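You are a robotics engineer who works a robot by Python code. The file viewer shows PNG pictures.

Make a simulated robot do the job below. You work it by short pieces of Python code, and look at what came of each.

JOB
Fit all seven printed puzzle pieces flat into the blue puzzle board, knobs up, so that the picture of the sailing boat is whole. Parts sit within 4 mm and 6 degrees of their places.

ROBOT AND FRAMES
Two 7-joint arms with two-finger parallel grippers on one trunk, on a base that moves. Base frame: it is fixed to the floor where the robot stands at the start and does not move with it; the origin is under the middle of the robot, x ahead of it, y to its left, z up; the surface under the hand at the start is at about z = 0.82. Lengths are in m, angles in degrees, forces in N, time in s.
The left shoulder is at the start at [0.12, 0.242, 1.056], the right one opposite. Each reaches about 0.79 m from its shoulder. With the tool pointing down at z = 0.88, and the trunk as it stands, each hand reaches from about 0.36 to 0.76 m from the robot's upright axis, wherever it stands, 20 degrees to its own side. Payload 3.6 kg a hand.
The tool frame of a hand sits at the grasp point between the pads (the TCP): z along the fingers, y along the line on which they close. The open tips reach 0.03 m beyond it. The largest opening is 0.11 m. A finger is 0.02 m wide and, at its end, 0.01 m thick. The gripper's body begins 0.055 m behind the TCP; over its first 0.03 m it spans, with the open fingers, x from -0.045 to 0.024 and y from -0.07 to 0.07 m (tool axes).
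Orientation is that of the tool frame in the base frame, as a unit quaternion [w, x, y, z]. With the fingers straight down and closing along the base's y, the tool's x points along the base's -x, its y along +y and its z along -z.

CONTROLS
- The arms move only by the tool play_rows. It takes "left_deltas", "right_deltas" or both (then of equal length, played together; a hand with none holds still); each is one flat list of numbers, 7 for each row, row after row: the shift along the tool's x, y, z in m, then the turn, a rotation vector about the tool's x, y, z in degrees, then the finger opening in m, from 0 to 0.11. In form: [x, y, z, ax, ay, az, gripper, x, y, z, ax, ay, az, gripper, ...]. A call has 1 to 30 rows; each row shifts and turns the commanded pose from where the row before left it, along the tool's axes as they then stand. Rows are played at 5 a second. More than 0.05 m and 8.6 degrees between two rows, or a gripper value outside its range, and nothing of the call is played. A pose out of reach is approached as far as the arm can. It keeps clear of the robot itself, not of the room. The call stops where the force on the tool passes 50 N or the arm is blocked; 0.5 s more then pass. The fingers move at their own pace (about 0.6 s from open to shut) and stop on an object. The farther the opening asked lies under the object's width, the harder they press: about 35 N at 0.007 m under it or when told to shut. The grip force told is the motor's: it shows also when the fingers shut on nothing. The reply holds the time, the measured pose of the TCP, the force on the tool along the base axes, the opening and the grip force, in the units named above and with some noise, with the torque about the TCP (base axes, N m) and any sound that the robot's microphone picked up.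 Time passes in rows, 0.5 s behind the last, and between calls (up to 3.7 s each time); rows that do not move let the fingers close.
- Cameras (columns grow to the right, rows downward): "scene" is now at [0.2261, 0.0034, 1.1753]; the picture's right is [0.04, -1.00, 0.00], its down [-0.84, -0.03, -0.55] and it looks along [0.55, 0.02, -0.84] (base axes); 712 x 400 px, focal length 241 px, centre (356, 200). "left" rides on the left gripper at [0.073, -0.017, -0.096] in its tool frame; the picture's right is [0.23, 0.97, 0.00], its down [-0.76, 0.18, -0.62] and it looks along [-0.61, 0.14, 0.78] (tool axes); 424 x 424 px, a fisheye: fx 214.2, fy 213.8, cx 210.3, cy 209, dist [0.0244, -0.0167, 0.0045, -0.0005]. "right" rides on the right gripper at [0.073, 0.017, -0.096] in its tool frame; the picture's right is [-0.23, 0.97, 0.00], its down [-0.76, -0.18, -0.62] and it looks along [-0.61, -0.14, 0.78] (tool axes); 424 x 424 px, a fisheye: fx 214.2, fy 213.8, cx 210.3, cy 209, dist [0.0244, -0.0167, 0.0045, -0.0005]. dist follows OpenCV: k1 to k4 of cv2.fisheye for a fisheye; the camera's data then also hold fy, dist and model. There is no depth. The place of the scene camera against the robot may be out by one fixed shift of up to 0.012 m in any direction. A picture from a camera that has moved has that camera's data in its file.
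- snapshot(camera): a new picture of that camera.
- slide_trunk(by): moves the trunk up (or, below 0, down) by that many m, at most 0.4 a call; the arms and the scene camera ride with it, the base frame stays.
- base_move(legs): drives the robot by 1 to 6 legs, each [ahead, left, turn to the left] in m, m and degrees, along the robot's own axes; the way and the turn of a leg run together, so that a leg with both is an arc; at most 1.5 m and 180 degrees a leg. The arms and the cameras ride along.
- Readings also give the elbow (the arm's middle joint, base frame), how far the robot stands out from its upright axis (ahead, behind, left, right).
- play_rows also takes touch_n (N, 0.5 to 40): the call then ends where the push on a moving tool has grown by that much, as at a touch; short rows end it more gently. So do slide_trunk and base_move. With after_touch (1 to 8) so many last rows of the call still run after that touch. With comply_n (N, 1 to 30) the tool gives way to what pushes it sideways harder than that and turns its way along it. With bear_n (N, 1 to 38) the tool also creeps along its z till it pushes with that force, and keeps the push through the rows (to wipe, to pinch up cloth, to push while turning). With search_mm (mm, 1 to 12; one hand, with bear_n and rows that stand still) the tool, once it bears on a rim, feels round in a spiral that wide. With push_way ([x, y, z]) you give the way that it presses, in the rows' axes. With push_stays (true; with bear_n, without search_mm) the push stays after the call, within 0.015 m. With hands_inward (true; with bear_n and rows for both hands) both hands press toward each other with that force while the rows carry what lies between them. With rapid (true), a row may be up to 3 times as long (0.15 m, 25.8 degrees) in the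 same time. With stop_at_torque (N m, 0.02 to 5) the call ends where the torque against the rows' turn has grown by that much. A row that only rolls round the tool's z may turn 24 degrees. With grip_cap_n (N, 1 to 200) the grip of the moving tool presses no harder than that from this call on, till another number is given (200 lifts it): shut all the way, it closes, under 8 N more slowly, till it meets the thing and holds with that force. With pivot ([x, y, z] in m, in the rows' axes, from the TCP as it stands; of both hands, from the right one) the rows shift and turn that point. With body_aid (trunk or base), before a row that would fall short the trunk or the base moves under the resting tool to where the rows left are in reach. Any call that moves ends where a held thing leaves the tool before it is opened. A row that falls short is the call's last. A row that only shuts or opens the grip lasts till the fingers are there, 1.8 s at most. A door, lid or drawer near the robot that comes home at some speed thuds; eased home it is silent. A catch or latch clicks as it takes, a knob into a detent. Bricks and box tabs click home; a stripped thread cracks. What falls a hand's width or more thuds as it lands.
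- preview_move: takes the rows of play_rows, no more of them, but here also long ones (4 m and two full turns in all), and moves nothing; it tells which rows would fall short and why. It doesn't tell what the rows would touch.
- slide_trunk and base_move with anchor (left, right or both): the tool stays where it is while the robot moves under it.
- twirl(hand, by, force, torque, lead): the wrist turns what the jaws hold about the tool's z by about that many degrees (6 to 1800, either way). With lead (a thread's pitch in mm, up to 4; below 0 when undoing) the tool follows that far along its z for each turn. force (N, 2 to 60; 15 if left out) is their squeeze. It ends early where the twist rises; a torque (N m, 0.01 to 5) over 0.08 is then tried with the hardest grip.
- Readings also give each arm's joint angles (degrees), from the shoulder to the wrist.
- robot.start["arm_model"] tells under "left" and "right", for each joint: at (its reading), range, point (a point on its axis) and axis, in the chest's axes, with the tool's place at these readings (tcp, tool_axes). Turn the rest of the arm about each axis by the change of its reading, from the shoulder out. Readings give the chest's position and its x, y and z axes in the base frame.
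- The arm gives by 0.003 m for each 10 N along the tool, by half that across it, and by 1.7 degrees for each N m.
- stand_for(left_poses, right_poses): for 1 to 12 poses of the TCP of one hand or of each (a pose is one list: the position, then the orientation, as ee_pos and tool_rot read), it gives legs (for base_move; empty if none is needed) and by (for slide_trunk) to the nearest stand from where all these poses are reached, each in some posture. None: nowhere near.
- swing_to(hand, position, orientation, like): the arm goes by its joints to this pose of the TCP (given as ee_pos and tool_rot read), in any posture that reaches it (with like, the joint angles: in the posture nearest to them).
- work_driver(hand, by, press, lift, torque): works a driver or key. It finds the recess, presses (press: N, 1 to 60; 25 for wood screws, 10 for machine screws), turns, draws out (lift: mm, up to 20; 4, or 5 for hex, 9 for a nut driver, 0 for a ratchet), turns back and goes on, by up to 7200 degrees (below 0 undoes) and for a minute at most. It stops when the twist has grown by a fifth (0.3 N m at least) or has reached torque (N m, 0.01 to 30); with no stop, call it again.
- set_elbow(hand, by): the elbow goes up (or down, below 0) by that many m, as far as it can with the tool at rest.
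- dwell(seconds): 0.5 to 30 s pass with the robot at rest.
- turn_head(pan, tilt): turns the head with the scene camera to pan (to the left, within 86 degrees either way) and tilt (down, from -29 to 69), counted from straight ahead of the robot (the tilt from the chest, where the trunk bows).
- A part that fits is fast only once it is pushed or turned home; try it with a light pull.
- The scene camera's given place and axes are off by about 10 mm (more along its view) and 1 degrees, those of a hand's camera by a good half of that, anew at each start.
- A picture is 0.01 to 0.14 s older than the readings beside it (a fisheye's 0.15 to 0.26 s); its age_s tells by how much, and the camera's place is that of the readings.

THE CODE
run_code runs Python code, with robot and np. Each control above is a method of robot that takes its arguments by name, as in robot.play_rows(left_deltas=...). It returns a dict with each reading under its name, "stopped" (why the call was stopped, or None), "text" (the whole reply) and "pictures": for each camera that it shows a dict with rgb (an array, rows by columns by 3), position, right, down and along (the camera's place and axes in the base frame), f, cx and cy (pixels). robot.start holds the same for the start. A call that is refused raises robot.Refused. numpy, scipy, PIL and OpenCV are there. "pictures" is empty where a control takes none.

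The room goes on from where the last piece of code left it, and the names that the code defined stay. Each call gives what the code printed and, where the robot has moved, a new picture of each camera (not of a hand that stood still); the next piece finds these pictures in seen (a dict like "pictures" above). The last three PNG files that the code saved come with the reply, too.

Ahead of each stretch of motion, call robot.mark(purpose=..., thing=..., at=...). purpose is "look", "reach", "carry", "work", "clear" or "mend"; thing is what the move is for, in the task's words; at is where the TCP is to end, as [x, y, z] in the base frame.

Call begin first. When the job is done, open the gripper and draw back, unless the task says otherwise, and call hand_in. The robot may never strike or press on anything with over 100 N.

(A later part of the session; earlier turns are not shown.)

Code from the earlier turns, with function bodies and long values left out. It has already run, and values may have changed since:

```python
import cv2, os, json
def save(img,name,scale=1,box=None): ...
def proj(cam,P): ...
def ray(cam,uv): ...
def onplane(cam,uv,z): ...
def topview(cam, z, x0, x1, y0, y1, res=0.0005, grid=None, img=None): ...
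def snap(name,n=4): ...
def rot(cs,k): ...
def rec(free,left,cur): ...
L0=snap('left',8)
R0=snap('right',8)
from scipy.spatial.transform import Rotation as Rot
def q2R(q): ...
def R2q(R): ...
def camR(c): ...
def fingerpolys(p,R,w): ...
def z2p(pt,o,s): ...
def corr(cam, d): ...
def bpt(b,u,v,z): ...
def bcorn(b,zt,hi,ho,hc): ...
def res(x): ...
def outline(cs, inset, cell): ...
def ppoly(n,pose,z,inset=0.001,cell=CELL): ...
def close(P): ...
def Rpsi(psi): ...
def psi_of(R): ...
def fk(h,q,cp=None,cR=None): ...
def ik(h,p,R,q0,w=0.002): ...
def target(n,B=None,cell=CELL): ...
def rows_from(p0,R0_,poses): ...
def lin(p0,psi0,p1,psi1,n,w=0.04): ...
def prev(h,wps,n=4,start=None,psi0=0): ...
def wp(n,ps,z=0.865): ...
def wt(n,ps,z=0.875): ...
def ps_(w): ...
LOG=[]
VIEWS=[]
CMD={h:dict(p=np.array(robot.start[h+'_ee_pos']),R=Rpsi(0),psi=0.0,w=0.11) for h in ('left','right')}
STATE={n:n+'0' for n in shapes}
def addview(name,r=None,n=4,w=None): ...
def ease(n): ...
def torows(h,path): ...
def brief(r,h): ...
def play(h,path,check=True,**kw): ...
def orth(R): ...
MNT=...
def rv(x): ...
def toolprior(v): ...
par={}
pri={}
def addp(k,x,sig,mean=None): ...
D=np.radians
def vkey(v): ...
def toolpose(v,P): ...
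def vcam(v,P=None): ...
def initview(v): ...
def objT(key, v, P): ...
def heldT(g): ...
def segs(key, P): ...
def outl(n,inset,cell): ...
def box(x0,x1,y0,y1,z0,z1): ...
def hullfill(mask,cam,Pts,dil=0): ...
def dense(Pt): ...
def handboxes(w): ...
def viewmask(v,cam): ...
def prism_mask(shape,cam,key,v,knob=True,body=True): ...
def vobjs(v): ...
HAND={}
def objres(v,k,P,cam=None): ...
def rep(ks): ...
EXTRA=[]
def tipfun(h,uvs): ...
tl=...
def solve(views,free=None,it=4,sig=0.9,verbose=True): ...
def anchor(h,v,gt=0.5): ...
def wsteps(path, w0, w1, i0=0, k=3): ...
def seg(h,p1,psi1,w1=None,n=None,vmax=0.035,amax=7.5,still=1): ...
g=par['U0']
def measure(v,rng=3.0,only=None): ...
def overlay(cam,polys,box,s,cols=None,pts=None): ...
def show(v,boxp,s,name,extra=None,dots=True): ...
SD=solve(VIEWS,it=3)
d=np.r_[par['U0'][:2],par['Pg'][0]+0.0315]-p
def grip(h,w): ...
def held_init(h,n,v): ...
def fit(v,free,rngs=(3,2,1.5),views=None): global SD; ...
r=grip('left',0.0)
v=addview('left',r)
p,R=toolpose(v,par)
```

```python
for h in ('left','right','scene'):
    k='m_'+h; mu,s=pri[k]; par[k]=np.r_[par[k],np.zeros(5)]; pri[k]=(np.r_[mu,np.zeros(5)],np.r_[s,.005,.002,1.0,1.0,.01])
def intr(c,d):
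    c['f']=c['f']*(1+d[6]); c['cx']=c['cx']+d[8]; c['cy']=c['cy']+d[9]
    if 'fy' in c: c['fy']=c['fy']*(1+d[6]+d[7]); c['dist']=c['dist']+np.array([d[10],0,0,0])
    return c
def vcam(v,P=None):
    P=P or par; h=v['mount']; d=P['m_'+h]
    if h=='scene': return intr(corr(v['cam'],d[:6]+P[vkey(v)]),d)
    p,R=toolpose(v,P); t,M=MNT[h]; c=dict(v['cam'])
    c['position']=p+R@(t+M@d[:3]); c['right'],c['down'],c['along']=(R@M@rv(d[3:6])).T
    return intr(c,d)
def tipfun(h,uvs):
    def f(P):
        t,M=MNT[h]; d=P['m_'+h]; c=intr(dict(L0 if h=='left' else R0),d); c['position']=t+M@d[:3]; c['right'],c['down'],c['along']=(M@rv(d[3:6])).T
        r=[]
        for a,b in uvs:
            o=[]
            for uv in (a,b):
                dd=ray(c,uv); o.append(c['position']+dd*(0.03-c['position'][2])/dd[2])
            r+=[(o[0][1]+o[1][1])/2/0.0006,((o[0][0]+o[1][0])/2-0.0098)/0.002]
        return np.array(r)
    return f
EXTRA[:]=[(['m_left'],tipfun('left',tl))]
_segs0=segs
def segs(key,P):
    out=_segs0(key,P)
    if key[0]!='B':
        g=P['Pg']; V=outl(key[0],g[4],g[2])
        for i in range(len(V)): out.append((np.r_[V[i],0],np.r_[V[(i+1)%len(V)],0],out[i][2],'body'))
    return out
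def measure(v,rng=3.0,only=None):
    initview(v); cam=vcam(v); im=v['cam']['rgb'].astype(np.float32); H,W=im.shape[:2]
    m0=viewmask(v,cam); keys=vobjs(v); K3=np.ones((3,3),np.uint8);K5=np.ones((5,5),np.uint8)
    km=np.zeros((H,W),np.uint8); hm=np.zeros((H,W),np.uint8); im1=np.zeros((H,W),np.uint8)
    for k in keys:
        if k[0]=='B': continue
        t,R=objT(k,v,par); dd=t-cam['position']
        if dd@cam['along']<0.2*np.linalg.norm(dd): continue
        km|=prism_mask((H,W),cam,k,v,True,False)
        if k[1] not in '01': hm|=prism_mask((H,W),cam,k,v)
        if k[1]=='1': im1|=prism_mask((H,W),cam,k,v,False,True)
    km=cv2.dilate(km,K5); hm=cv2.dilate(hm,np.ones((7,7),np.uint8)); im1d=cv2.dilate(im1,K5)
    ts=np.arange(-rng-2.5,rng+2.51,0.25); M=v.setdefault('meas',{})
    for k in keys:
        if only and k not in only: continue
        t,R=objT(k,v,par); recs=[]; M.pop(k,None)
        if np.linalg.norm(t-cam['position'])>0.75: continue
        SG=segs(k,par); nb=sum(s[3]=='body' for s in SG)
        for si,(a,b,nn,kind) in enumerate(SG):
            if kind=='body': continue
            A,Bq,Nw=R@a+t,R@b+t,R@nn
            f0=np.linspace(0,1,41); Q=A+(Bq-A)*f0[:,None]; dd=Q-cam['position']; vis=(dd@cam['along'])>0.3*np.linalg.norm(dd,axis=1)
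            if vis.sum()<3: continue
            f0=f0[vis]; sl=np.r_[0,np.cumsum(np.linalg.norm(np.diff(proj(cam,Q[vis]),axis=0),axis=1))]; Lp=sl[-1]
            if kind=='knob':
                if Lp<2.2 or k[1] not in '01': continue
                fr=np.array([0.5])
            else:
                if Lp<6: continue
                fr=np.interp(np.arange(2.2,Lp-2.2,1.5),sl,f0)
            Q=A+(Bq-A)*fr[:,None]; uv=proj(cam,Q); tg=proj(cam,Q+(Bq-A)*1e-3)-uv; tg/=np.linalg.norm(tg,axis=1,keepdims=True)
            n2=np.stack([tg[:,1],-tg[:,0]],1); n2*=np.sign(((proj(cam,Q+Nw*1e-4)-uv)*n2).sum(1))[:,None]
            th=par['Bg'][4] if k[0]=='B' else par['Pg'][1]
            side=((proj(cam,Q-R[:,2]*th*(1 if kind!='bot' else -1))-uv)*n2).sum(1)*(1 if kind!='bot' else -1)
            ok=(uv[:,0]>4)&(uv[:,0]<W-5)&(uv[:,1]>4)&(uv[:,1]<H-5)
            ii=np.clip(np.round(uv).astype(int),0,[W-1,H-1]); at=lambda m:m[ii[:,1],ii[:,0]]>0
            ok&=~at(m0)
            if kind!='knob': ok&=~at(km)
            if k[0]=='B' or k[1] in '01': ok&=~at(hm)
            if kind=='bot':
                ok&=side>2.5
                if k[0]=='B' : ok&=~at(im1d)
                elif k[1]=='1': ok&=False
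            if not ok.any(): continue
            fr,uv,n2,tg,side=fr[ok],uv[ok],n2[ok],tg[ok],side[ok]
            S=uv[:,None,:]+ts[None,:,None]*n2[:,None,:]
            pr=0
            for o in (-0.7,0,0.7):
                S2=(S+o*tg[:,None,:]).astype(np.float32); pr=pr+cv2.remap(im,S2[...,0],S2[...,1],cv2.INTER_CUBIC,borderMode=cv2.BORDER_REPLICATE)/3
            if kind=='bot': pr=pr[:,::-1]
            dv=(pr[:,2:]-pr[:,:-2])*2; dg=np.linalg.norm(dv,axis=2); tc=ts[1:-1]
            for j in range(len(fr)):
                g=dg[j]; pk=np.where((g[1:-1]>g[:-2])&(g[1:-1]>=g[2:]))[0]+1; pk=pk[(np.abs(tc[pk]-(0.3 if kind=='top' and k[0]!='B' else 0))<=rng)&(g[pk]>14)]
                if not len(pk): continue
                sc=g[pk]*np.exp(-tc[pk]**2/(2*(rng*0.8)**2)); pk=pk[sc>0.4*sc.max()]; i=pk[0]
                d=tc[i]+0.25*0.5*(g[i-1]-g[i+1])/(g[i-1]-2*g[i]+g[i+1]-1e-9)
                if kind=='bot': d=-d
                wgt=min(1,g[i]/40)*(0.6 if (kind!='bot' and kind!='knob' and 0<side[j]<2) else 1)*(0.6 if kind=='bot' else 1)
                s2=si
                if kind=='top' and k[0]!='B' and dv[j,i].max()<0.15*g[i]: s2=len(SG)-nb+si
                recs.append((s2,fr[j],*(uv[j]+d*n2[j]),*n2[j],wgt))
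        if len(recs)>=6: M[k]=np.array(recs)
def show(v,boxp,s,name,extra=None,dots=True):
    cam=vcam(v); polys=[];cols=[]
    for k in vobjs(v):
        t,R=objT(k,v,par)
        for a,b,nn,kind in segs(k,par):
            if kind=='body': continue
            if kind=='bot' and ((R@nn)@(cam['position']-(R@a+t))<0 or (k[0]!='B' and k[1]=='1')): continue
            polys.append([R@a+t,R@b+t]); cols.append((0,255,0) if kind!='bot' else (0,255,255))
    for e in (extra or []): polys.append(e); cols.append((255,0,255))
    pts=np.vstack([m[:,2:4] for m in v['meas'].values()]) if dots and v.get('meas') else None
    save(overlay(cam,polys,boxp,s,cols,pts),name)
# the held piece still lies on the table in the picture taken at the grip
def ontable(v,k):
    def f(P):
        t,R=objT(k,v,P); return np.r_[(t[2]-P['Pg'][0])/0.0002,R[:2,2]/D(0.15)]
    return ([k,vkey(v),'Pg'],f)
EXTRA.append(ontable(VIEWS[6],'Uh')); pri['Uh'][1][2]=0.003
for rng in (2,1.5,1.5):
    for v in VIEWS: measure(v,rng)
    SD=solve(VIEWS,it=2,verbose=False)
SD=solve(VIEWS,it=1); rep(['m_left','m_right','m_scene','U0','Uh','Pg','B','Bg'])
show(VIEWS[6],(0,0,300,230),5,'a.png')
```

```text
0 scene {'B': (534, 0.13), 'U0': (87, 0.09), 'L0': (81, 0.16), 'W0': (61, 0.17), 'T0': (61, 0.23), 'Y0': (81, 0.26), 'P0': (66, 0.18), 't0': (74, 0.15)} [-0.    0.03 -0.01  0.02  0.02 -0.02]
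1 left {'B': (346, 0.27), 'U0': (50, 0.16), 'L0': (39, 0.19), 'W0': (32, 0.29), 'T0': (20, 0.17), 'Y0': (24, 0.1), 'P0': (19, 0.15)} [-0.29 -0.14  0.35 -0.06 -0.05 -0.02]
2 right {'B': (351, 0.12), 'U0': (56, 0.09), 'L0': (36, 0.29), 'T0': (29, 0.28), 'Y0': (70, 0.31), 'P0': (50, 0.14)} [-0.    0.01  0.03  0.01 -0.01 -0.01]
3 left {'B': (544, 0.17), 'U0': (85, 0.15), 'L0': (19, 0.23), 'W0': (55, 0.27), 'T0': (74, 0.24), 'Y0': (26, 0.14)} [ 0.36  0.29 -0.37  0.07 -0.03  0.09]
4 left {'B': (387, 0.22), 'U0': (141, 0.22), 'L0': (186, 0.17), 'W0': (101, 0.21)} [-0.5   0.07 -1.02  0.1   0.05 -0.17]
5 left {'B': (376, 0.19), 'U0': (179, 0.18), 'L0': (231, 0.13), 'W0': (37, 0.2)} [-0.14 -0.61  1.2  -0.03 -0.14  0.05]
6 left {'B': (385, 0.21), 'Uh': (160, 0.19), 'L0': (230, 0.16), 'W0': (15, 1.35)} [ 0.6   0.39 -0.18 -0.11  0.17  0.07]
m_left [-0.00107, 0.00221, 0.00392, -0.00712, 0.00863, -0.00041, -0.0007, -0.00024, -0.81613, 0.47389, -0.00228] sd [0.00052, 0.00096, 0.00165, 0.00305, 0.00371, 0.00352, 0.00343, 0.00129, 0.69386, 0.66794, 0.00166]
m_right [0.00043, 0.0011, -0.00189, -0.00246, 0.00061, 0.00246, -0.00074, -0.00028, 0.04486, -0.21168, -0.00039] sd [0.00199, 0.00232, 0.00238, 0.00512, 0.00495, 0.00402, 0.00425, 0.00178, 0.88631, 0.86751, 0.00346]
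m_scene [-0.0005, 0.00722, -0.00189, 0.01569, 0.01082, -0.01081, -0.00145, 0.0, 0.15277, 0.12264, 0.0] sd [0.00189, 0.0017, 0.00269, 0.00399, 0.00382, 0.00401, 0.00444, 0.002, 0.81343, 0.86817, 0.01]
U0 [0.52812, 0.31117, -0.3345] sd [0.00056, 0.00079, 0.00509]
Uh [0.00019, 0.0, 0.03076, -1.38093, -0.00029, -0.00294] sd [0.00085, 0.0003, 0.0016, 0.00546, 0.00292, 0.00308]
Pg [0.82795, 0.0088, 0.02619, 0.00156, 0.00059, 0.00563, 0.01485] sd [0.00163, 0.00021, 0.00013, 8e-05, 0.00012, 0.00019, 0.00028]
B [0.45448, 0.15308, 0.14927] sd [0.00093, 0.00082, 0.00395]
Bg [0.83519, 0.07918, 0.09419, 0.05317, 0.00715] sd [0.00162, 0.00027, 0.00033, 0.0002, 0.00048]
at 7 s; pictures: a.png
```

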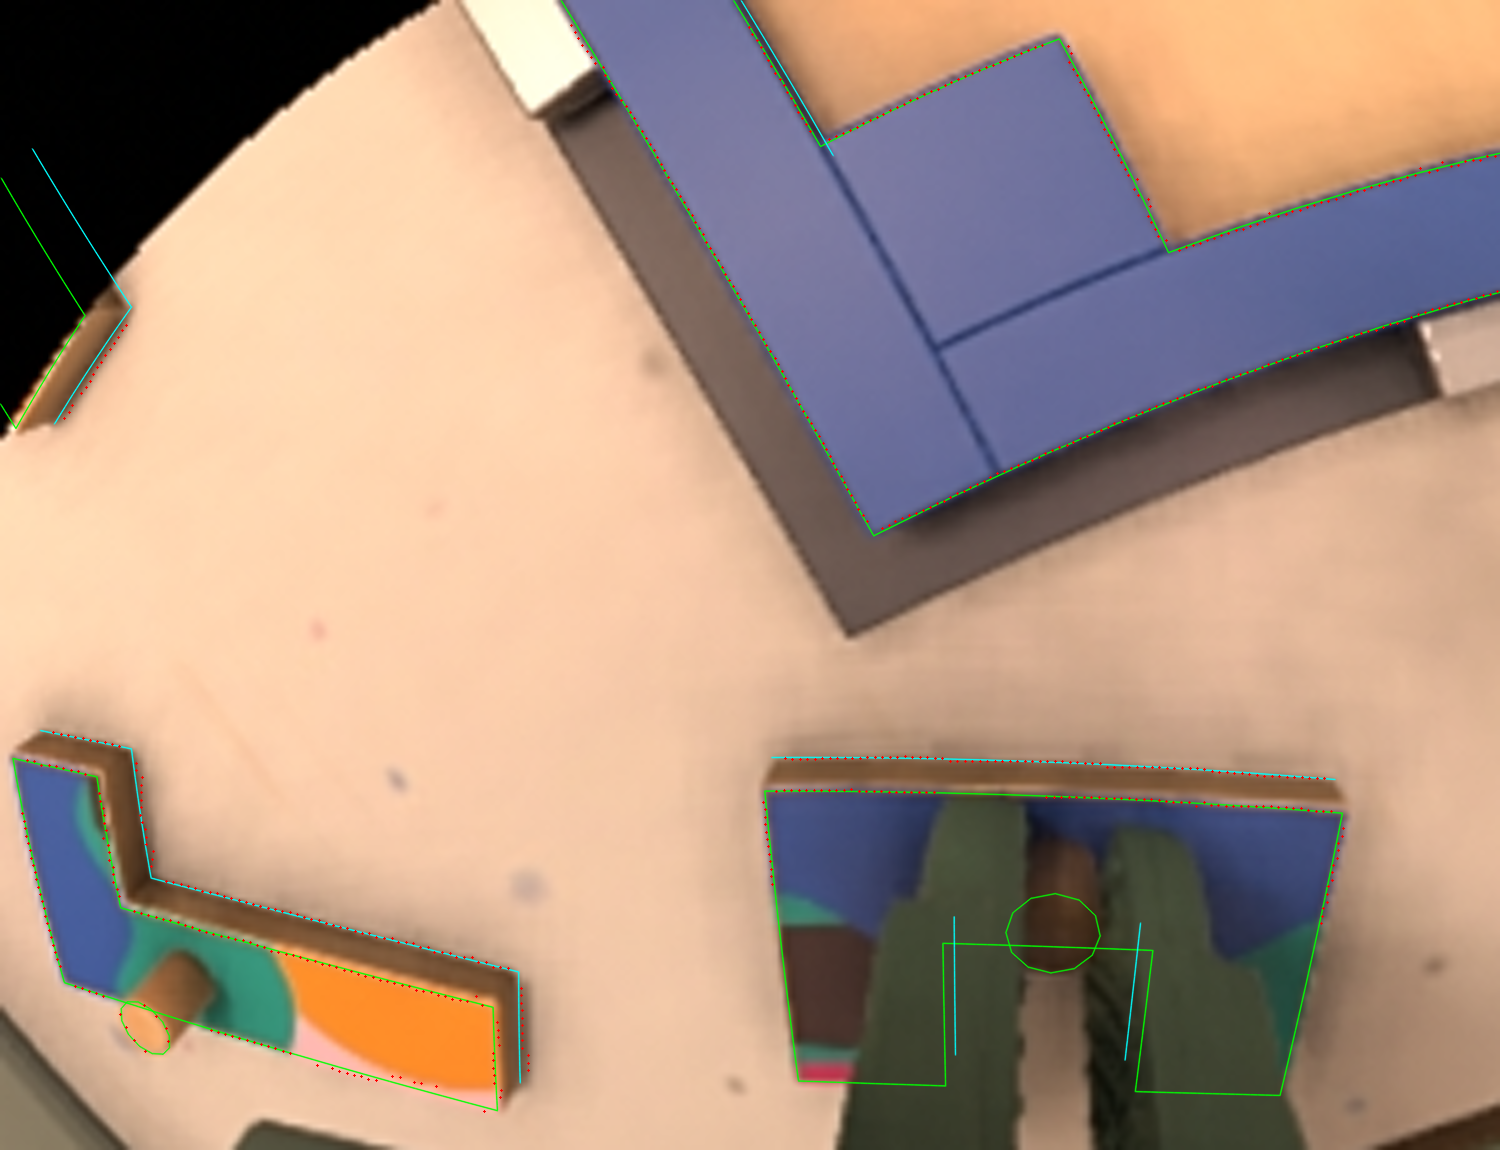

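```python
def handboxes(w):
    bs=[]
    for sg in (1,-1):
        bs.append(box(-.0100,.0100,sg*(w/2),sg*(w/2+.0100),-.06,.030)); bs.append(box(-.009,.009,sg*(w/2),sg*(w/2+.016),-.06,.008))
    return bs
def sstep(x):
    x=np.clip(x,0,1); return x-np.sin(2*np.pi*x)/(2*np.pi)*0.6
def arc(h,p1,psi1,zc,w1=None,up=4,dn=4,lead=2,tail=2,vmax=0.04,amax=8.3,still=1,wi=2,bulge=(0,0)):
    c=CMD[h]; p0=c['p']; p1=np.array(p1,float)
    m=int(max(3,np.ceil(max(np.linalg.norm((p1-p0)[:2])/vmax,abs(psi1-c['psi'])/amax)*1.3)))
    n=lead+m+tail; t=np.arange(1,n+1); 
    # trapezoid speed profile for the level part
    vel=np.minimum(1,np.minimum((np.arange(m)+0.5),(m-0.5-np.arange(m)))/max(1,0.22*m)); s=np.r_[np.zeros(lead),np.cumsum(vel)/vel.sum(),np.ones(tail)]
    z=p0[2]+(zc-p0[2])*sstep(t/up)+(p1[2]-zc)*sstep((t-(n-dn))/dn)
    path=[(np.r_[p0[:2]+(p1-p0)[:2]*s[i]+np.array(bulge)*np.sin(np.pi*s[i]),z[i]],c['psi']+(psi1-c['psi'])*s[i],0) for i in range(n)]
    path+=[path[-1]]*still
    return wsteps(path,c['w'],c['w'] if w1 is None else w1,wi,2)
def tgt(n):
    return target(n,par['B'],par['Pg'][2])
def toolfor(n,T,psi_near):
    g=par[n+'h']; a=np.degrees(T[2]-g[3]); a=psi_near+(a-psi_near+180)%360-180
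    xy=T[:2]-(Rpsi(a)@g[:3])[:2]; return xy,a
def zhover(n,gap=0.004): return par['Bg'][0]+gap+par['Pg'][1]+par[n+'h'][2]
def playlong(h,path,**kw):
    while len(path)>30:
        k=min(30,len(path)-3); play(h,path[:k],**kw); path=path[k:]
    return play(h,path,**kw)
xy,a=toolfor('U',tgt('U'),0); print(xy,a,zhover('U'))
robot.mark(purpose='carry',thing='U-shaped puzzle piece',at=[float(xy[0]),float(xy[1]),0.868])
r=play('left',arc('left',np.r_[xy,zhover('U')],a,0.915,still=2)); v=addview('left',r); vs=addview('scene')
pri['Uh'][1][:]=[.002,.0004,.003,D(5),D(.5),D(.7)]
# a second estimate of the hold, after the carry
def rehold(n,v,name='k'):
    k=n+name; HAND[k]=HAND[n+'h']; addp(k,par[n+'h'],[.0004,.0002,.0004,D(1),D(.3),D(1.0)]); STATE[n]=k; v['state']=dict(STATE)
rehold('U',v); initview(v); fit(v,[vkey(v),'Uk']); rep(['Uh','Uk'])
def err(n,v,T=None):
    k=v['state'][n]; t,R=objT(k,v,par); T=tgt(n) if T is None else T; yaw=np.arctan2(R[1,1],R[0,1])
    e=np.r_[(t[:2]-T[:2])*1000,(np.degrees(yaw-T[2])+180)%360-180]
    print('piece',n,'off by mm,mm,deg',np.round(e,2),'bottom above rim mm %.1f'%((t[2]-par['Pg'][1]-par['Bg'][0])*1000),'tilt',np.round(np.degrees(R[:2,2]),2)); return e
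e=err('U',v)
show(v,(60,30,380,250),5,'a.png')
```

```text
[0.3841 0.1822] -2.325637533079089 0.8787561200561821
left stopped: None | pos [0.3824, 0.1822, 0.8786] psi -2.18 tilt [ 0.11 -0.  ] F [-0.8, 0.0, -0.8] T [-0.02, 0.01, 0.03] w 0.0106 grip 35.1 q [107.9, 51.3, -88.5, 138.5, -123.7, 111.2, -131.2] t 10.7
7 left {'B': (441, 0.16), 'Uk': (200, 0.15), 'Y0': (78, 0.28)} [-0.11 -1.65 -0.3  -0.08  0.01 -0.02]
Uh [0.00019, 0.0, 0.03076, -1.38093, -0.00029, -0.00294] sd 
Uk [0.00025, -3e-05, 0.03058, -1.38047, -0.0004, -0.00662] sd [0.00015, 0.00011, 0.00025, 0.00357, 0.00481, 0.00958]
piece U off by mm,mm,deg [-1.53 -1.65  0.12] bottom above rim mm 4.1 tilt [-0.5   0.03]
at 11 s; pictures: scene, left, a.png
```

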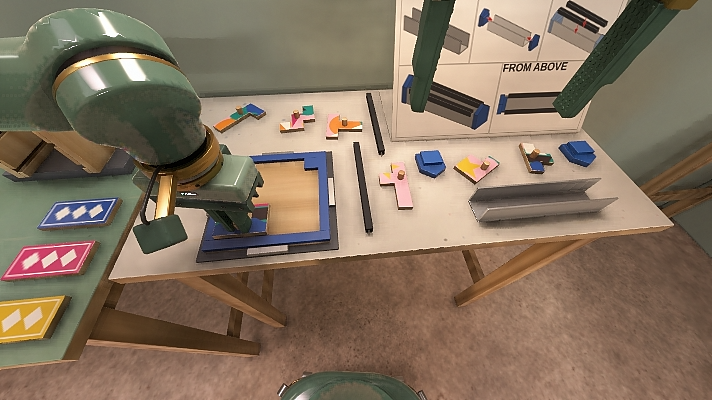

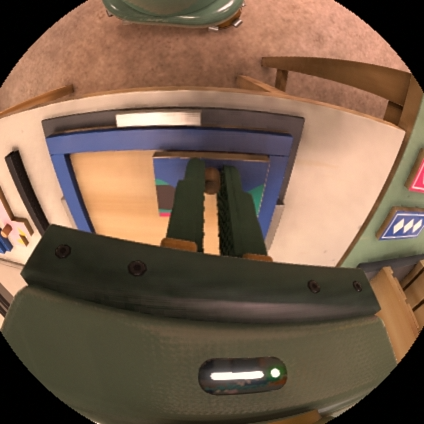

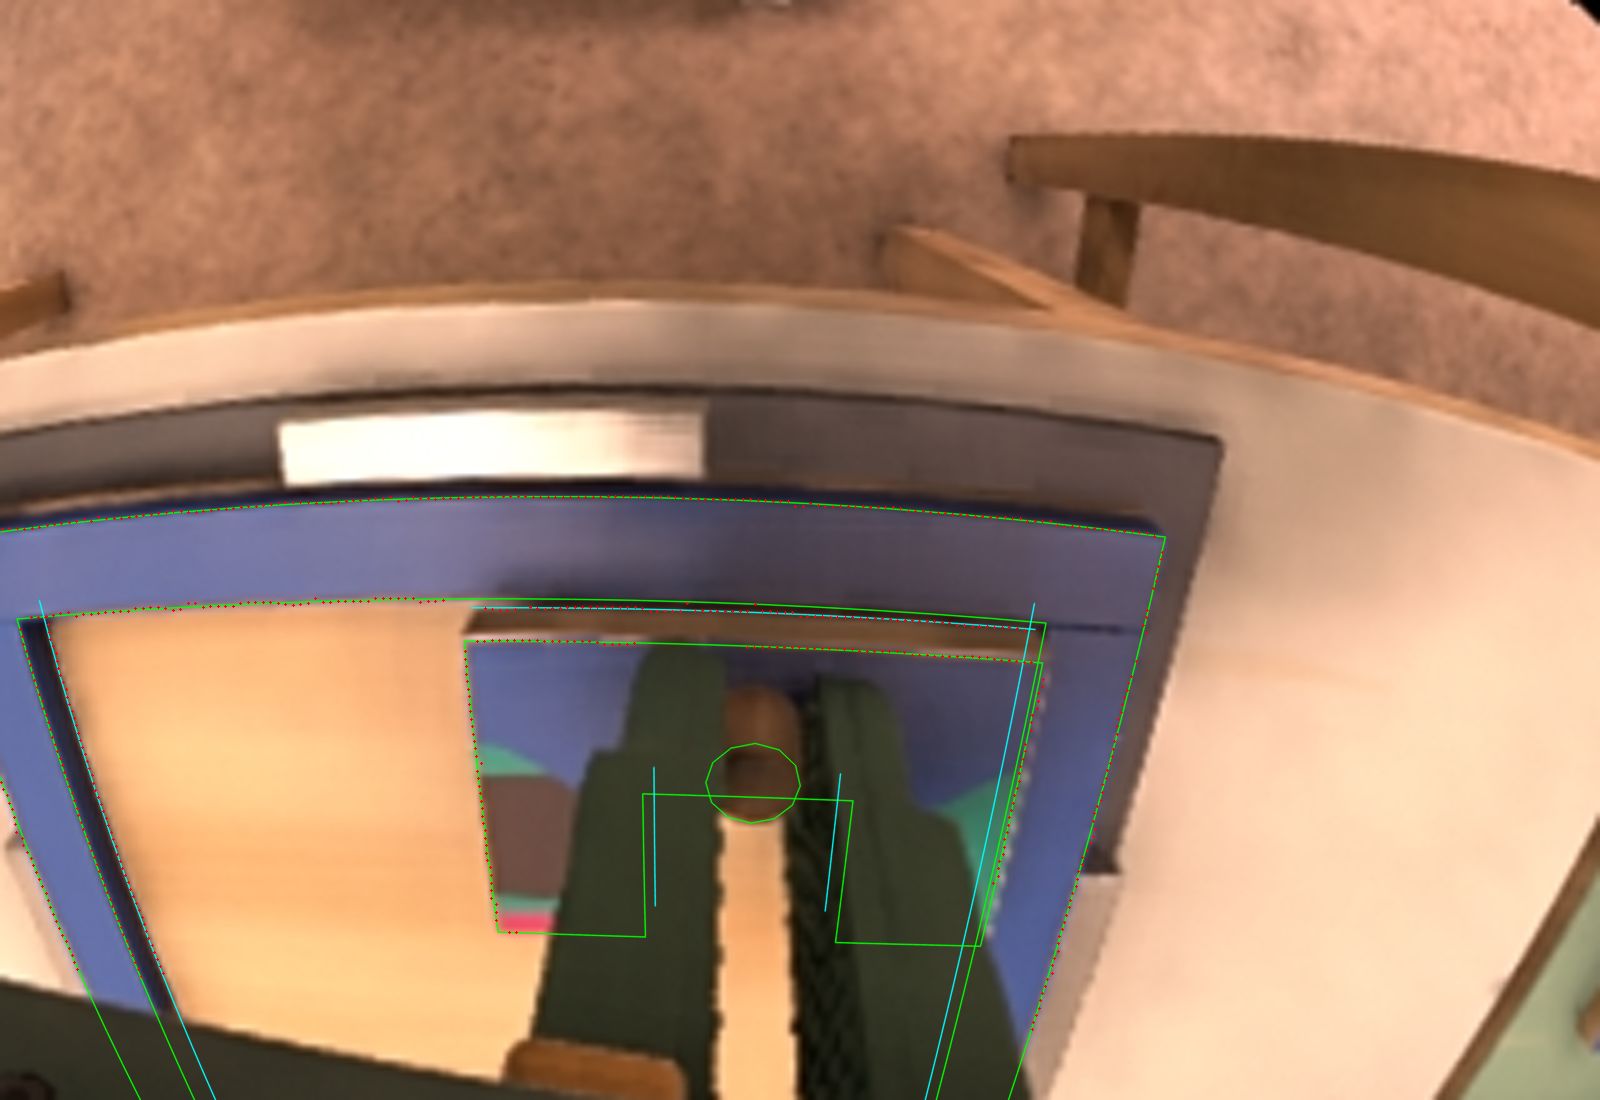

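```python
def used(): return [v for v in VIEWS if v.get('meas')]
v=VIEWS[7]
def tie(a,b,s):
    return ([a,b],lambda P:(P[a]-P[b])/np.array(s))
EXTRA.append(tie('Uh','Uk',[.0003,.0002,.0003,D(1),D(.3),D(.7)])); pri['Uk']=(pri['Uk'][0],np.array([.003,.0004,.003,D(5),D(1),D(2)]))
for rng in (1.5,):
    measure(v,rng); SD=solve(used(),it=3)
rep(['m_left','Uh','Uk','Pg','B','Bg']); e=err('U',v)
print(toolpose(v,par)[0],CMD['left']['p'],v['ee'])
```

```text
0 scene {'B': (534, 0.14), 'U0': (87, 0.09), 'L0': (81, 0.16), 'W0': (61, 0.16), 'T0': (61, 0.25), 'Y0': (81, 0.26), 'P0': (66, 0.17), 't0': (74, 0.15)} [-0.01  0.03 -0.    0.02  0.02 -0.01]
1 left {'B': (346, 0.27), 'U0': (50, 0.14), 'L0': (39, 0.17), 'W0': (32, 0.28), 'T0': (20, 0.18), 'Y0': (24, 0.11), 'P0': (19, 0.12)} [-0.35  0.09  0.27  0.01 -0.   -0.  ]
2 right {'B': (351, 0.11), 'U0': (56, 0.09), 'L0': (36, 0.28), 'T0': (29, 0.26), 'Y0': (70, 0.31), 'P0': (50, 0.14)} [ 0.01  0.03  0.02  0.01 -0.01 -0.01]
3 left {'B': (544, 0.18), 'U0': (85, 0.15), 'L0': (19, 0.26), 'W0': (55, 0.25), 'T0': (74, 0.23), 'Y0': (26, 0.14)} [ 0.33  0.43 -0.46  0.09 -0.02  0.08]
4 left {'B': (387, 0.22), 'U0': (141, 0.22), 'L0': (186, 0.16), 'W0': (101, 0.21)} [-0.44  0.03 -1.06  0.1   0.04 -0.17]
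5 left {'B': (376, 0.18), 'U0': (179, 0.18), 'L0': (231, 0.13), 'W0': (37, 0.2)} [-0.1  -0.53  1.35 -0.03 -0.16  0.05]
6 left {'B': (385, 0.22), 'Uh': (160, 0.18), 'L0': (230, 0.17), 'W0': (15, 1.41)} [ 0.64  0.51 -0.04 -0.13  0.14  0.07]
7 left {'B': (443, 0.13), 'Uk': (200, 0.14), 'Y0': (76, 0.19)} [-0.05 -0.56 -0.07 -0.04 -0.02 -0.01]
m_left [-0.00123, 0.0023, 0.00468, -0.00721, 0.00791, 0.00091, 0.00112, 0.0002, -0.92571, 0.33883, -0.00326] sd [0.00049, 0.00089, 0.00133, 0.00272, 0.00357, 0.00318, 0.0027, 0.00119, 0.6707, 0.60949, 0.0014]
Uh [-0.00031, -3e-05, 0.03085, -1.38218, -0.00089, -0.0029] sd [0.00073, 0.00024, 0.00134, 0.00515, 0.00283, 0.00303]
Uk [-0.00029, -5e-05, 0.03077, -1.38149, -0.00093, -0.00456] sd [0.00073, 0.00023, 0.00134, 0.00531, 0.00524, 0.00848]
Pg [0.82796, 0.0087, 0.02609, 0.00154, 0.00057, 0.00561, 0.01478] sd [0.00137, 0.0002, 0.0001, 8e-05, 0.00011, 0.00019, 0.00028]
B [0.45485, 0.15429, 0.1478] sd [0.00084, 0.00054, 0.00366]
Bg [0.83521, 0.07889, 0.09386, 0.05301, 0.00736] sd [0.00135, 0.00019, 0.00023, 0.00015, 0.00029]
piece U off by mm,mm,deg [-1.6  -1.77  0.16] bottom above rim mm 4.2 tilt [-0.42 -0.04]
[0.3826 0.1817 0.8789] [0.3841 0.1822 0.8788] [0.3824 0.1822 0.8786]
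at 11 s; pictures: none, as the robot has not moved
```

```python
def lower(h,n,v,e,over=0.0012,touch=3):
    t,R=objT(v['state'][n],v,par); drop=t[2]-par['Pg'][1]-(par['Bg'][0]-par['Bg'][4])+over
    c=CMD[h]; p=c['p']-np.r_[e[:2]/1000,0]; a=c['psi']-e[2]; w=c['w']
    zs=np.r_[0.0008,np.linspace(0.003,drop-0.003,3),drop-0.0015,drop]
    path=[(p-[0,0,z],a,w) for z in zs]
    r=play(h,path,touch_n=touch); return r
def after(h,n,r):
    v=addview(h,r); initview(v); v['cmd']=dict(CMD[h]); fit(v,[vkey(v),STATE[n]]); return v,err(n,v)
r=lower('left','U',v,e); v,e=after('left','U',r); rep(['Uk'])
show(v,(100,100,330,240),7,'a.png')
```

```text
left stopped: stopped in row 6 (left hand): the force on the tool changed by as much as was asked; the commanded pose now lies on the row's line, as far along as the tool got | pos [0.3843, 0.1834, 0.868] psi -2.29 tilt [ 0.11 -0.  ] F [-0.1, 0.3, 0.7] T [0.02, 0.01, 0.03] w 0.0106 grip 34.7 q [106.5, 51.9, -89.7, 138.2, -125.2, 109.8, -131.4] t 12.8
9 left {'B': (442, 0.13), 'Uk': (128, 0.16), 'Y0': (61, 0.16)} [-0.91  0.17 -0.21 -0.08 -0.06  0.21]
piece U off by mm,mm,deg [-0.25  0.26  0.19] bottom above rim mm -6.6 tilt [-0.32  0.06]
Uk [-0.00038, -6e-05, 0.03079, -1.38253, -0.00057, -0.00225] sd [0.00014, 0.0001, 0.00022, 0.00394, 0.00463, 0.00866]
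at 13 s; pictures: scene, left, a.png
```

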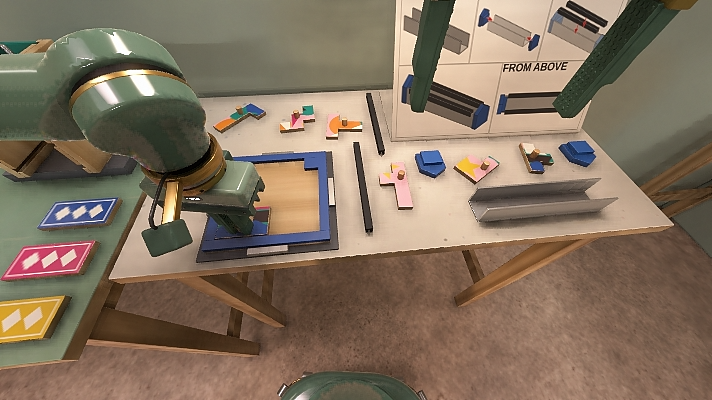

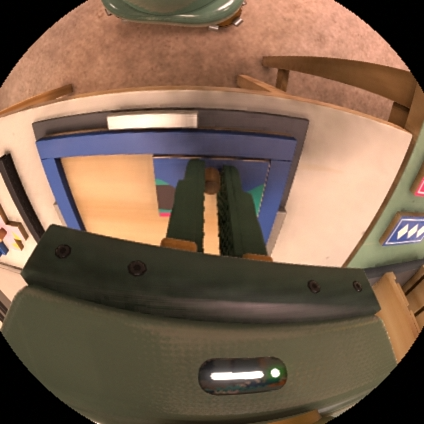

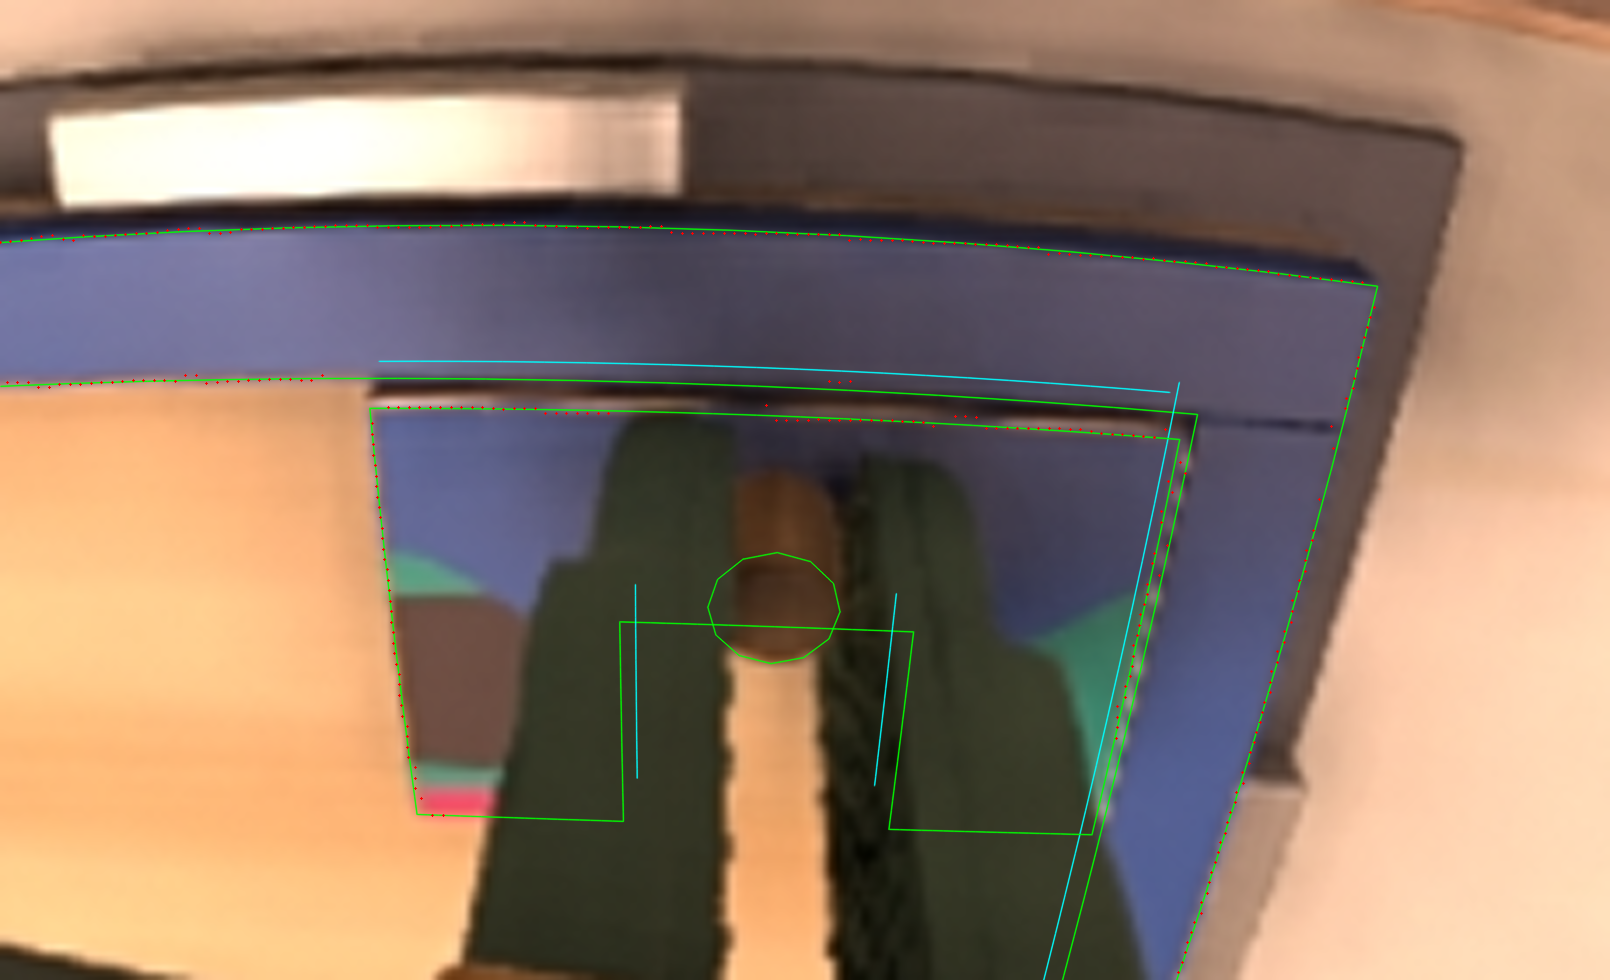

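```python
def placed(n,v):
    t,R=objT(v['state'][n],v,par); addp(n+'1',[t[0],t[1],np.arctan2(R[1,1],R[0,1])],[.001,.001,D(1.5)]); STATE[n]=n+'1'
def release(h,n,v,thing):
    anchor(h,v,0.0); placed(n,v); p=CMD[h]['p']
    robot.mark(purpose='clear',thing=thing,at=[float(p[0]),float(p[1]),float(p[2]+0.04)])
    return grip(h,0.026)
def zgrasp(): return par['Pg'][0]+0.0318
for n in 'TWL': print(n,par[n+'0'],np.degrees(par[n+'0'][2]),(np.degrees(tgt(n)[2]-par[n+'0'][2])+180)%360-180)
# card: its left edge from two views
def tri(obs):
    A=np.zeros((3,3));b=np.zeros(3)
    for cam,uv in obs:
        d=ray(cam,np.array(uv,float)); M=np.eye(3)-np.outer(d,d); A+=M; b+=M@cam['position']
    return np.linalg.solve(A,b)
c0=vcam(VIEWS[0]); b0=onplane(c0,z2p((862,308),(0,0),2.2),0.819); b1=onplane(c0,z2p((1280,291),(0,0),2.2),0.819); print(b0,b1)
ax=(b1-b0)/np.linalg.norm(b1-b0)
for uv in ((866,150),(870,5)):
    d=ray(c0,z2p(uv,(0,0),2.2)); print('card edge',c0['position']+d*((b0-c0['position'])@ax)/(d@ax))
for uv in ((1325,130),(1368,5)):
    d=ray(c0,z2p(uv,(0,0),2.2)); print('card edge R',c0['position']+d*((b1-c0['position'])@ax)/(d@ax))
```

```text
T [0.6514 0.0439 0.0335] 1.9183170059146384 -83.45007139338747
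W [0.6711 0.152  0.2219] 12.712582861544709 175.75566275098242
L [ 0.6778  0.2807 -0.5937] -34.016396474605386 -137.51535791286744
[ 0.6184 -0.0591  0.819 ] [ 0.6681 -0.485   0.819 ]
card edge [ 0.6932 -0.0504  0.9315]
card edge [ 0.7487 -0.0439  1.0171]
card edge R [ 0.7515 -0.4753  0.9351]
card edge R [ 0.7992 -0.4697  1.0137]
at 13 s; pictures: none, as the robot has not moved
```

```python
r=release('left','U',v,'U-shaped puzzle piece')
g=par['T0']; P1=[g[0],g[1],zgrasp()+0.0005]
robot.mark(purpose='reach',thing='T-shaped puzzle piece',at=[float(x) for x in P1])
r=play('left',arc('left',P1,66,0.92,w1=0.032,dn=5,tail=3)); v=addview('left',r); vs=addview('scene'); initview(v)
fit(v,[vkey(v),'T0']); 
def knoboff(n,v):
    p,R=toolpose(v,par); d=R.T@(np.r_[par[n+'0'][:2],par['Pg'][0]]-p); print('knob base in the tool frame, mm',np.round(d*1000,2)); return d
d=knoboff('T',v); p,R=toolpose(v,par)
show(v,(20,20,400,250),4,'a.png',extra=fingerpolys(p,R,v['w']))
```

```text
anchor [-1.83 -0.19  2.17] 0.35 [-0.09 -0.19 -0.  ]
left stopped: None | pos [0.3848, 0.1844, 0.8679] psi -2.29 tilt [ 0.11 -0.  ] F [0.0, -1.0, 2.1] T [-0.01, 0.03, 0.01] w 0.0256 grip 0.1 q [106.5, 52.1, -89.7, 138.2, -125.1, 109.7, -131.6] t 14.0
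left stopped: None | pos [0.6516, 0.0426, 0.8602] psi 65.66 tilt [-0.06  0.1 ] F [-0.1, 0.1, 0.4] T [0.0, 0.02, -0.01] w 0.0316 grip 0.0 q [104.9, 3.7, -88.1, 50.6, -128.1, 110.4, -103.1] t 17.6
10 left {'B': (246, 0.13), 'U1': (41, 0.31), 'W0': (17, 0.26), 'T0': (175, 0.22), 'Y0': (17, 0.32)} [ 0.22  0.62  0.45  0.07 -0.06 -0.12]
knob base in the tool frame, mm [-0.93  0.45 32.81]
at 18 s; pictures: scene, left, a.png
```

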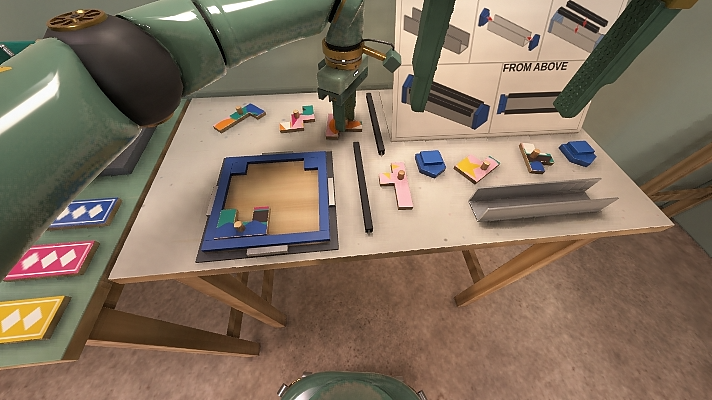

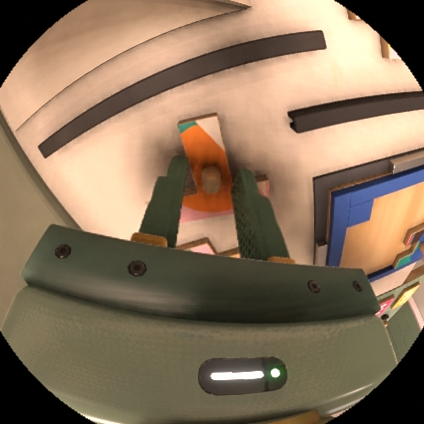

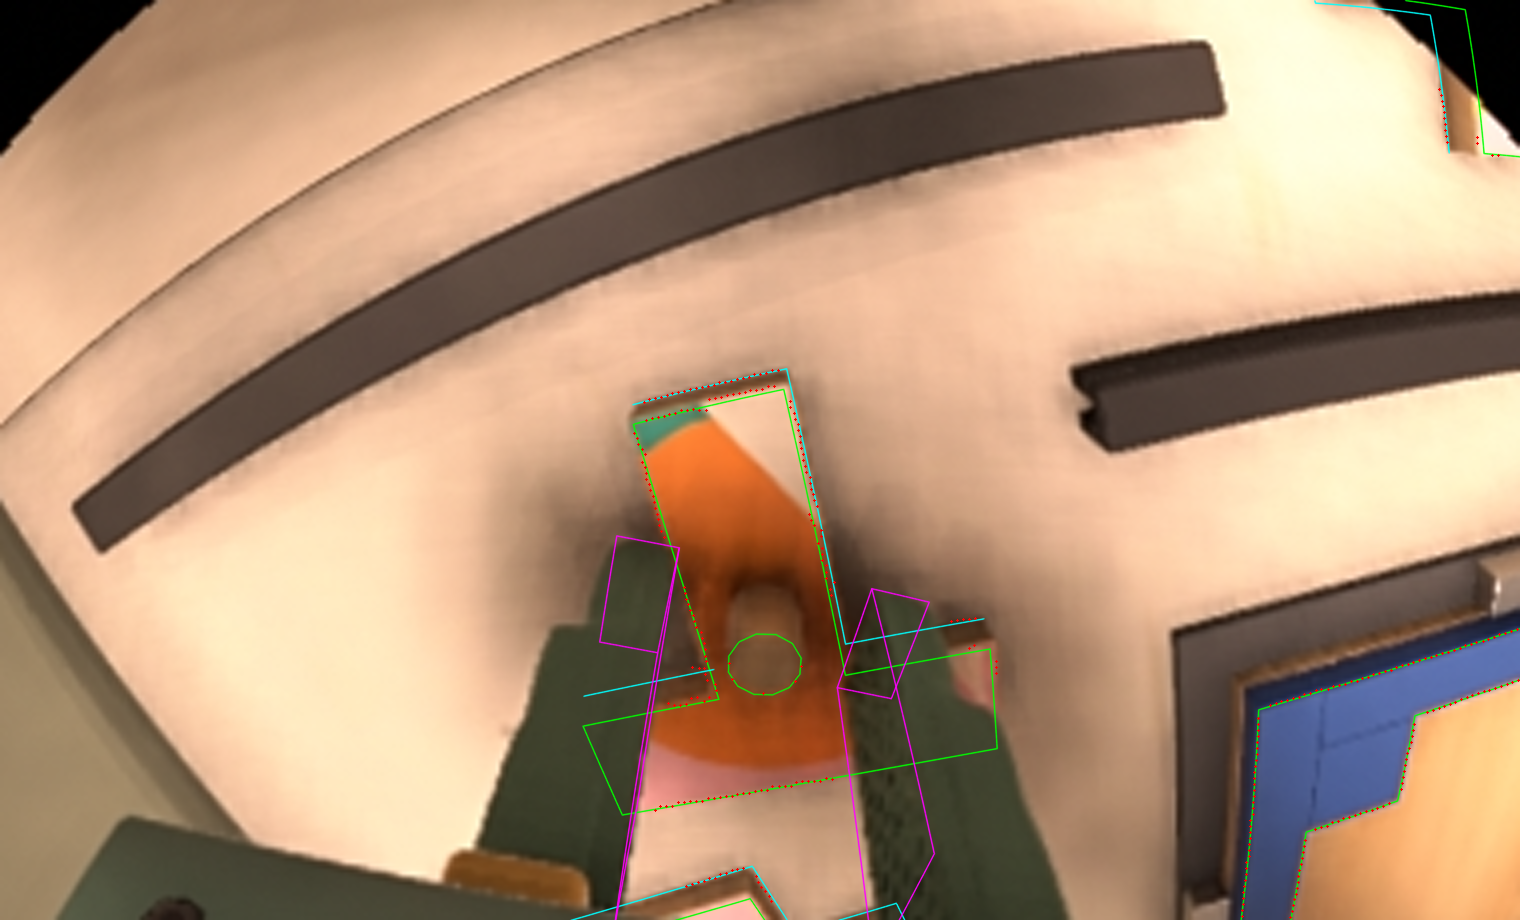

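```python
def take(h,n):
    global SD
    r=grip(h,0.0); v=addview(h,r); held_init(h,n,v); k=n+'h'; pri[k][1][2]=0.003
    EXTRA.append(ontable(v,k)); fit(v,[vkey(v),k]); SD=solve(used(),it=2,verbose=2); rep(['m_'+h,k,'Pg','B','Bg']); return v
v=take('left','T'); show(v,(130,90,300,240),7,'a.png')
vs=VIEWS[-2]; print(vs['mount']); vs['vk']='v0'
show(vs,(195,140,345,265),8,'b.png')
```

```text
left stopped: None | pos [0.6513, 0.0424, 0.8603] psi 65.66 tilt [-0.06  0.1 ] F [0.4, 0.5, -0.3] T [0.0, 0.02, 0.0] w 0.0104 grip 35.3 q [105.0, 3.7, -88.1, 50.7, -128.1, 110.4, -103.0] t 18.2
12 left {'B': (242, 0.14), 'U1': (41, 0.28), 'Th': (130, 0.25), 'Y0': (16, 0.16)} [ 0.87  0.16 -0.58  0.02 -0.12 -0.13]
10 left {'B': (246, 0.1), 'U1': (41, 0.09), 'W0': (17, 0.18), 'T0': (175, 0.19), 'Y0': (17, 0.15)} [-0.28  0.35  0.39  0.05  0.03 -0.07]
12 left {'B': (242, 0.11), 'U1': (41, 0.11), 'Th': (130, 0.22), 'Y0': (16, 0.2)} [ 0.44 -0.04 -0.55  0.01 -0.06 -0.05]
m_left [-0.00103, 0.00198, 0.004, -0.0058, 0.00743, 0.00216, 0.00247, -0.00074, -0.66429, -0.20744, -0.00311] sd [0.00031, 0.00077, 0.00107, 0.00224, 0.00277, 0.0014, 0.00194, 0.00102, 0.60512, 0.44693, 0.00117]
Th [-0.00108, -7e-05, 0.03169, -1.11455, 0.00088, 0.00214] sd [0.00043, 0.00022, 0.0012, 0.0051, 0.00289, 0.00303]
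Pg [0.82818, 0.0089, 0.02609, 0.00151, 0.00066, 0.00563, 0.01482] sd [0.00119, 0.00015, 7e-05, 7e-05, 8e-05, 0.00018, 0.00027]
B [0.45457, 0.15392, 0.1454] sd [0.00037, 0.00033, 0.00149]
Bg [0.83559, 0.07883, 0.09381, 0.05295, 0.00731] sd [0.00118, 0.0001, 0.00012, 0.00011, 0.00019]
scene
at 18 s; pictures: scene, left, a.png, b.png
```

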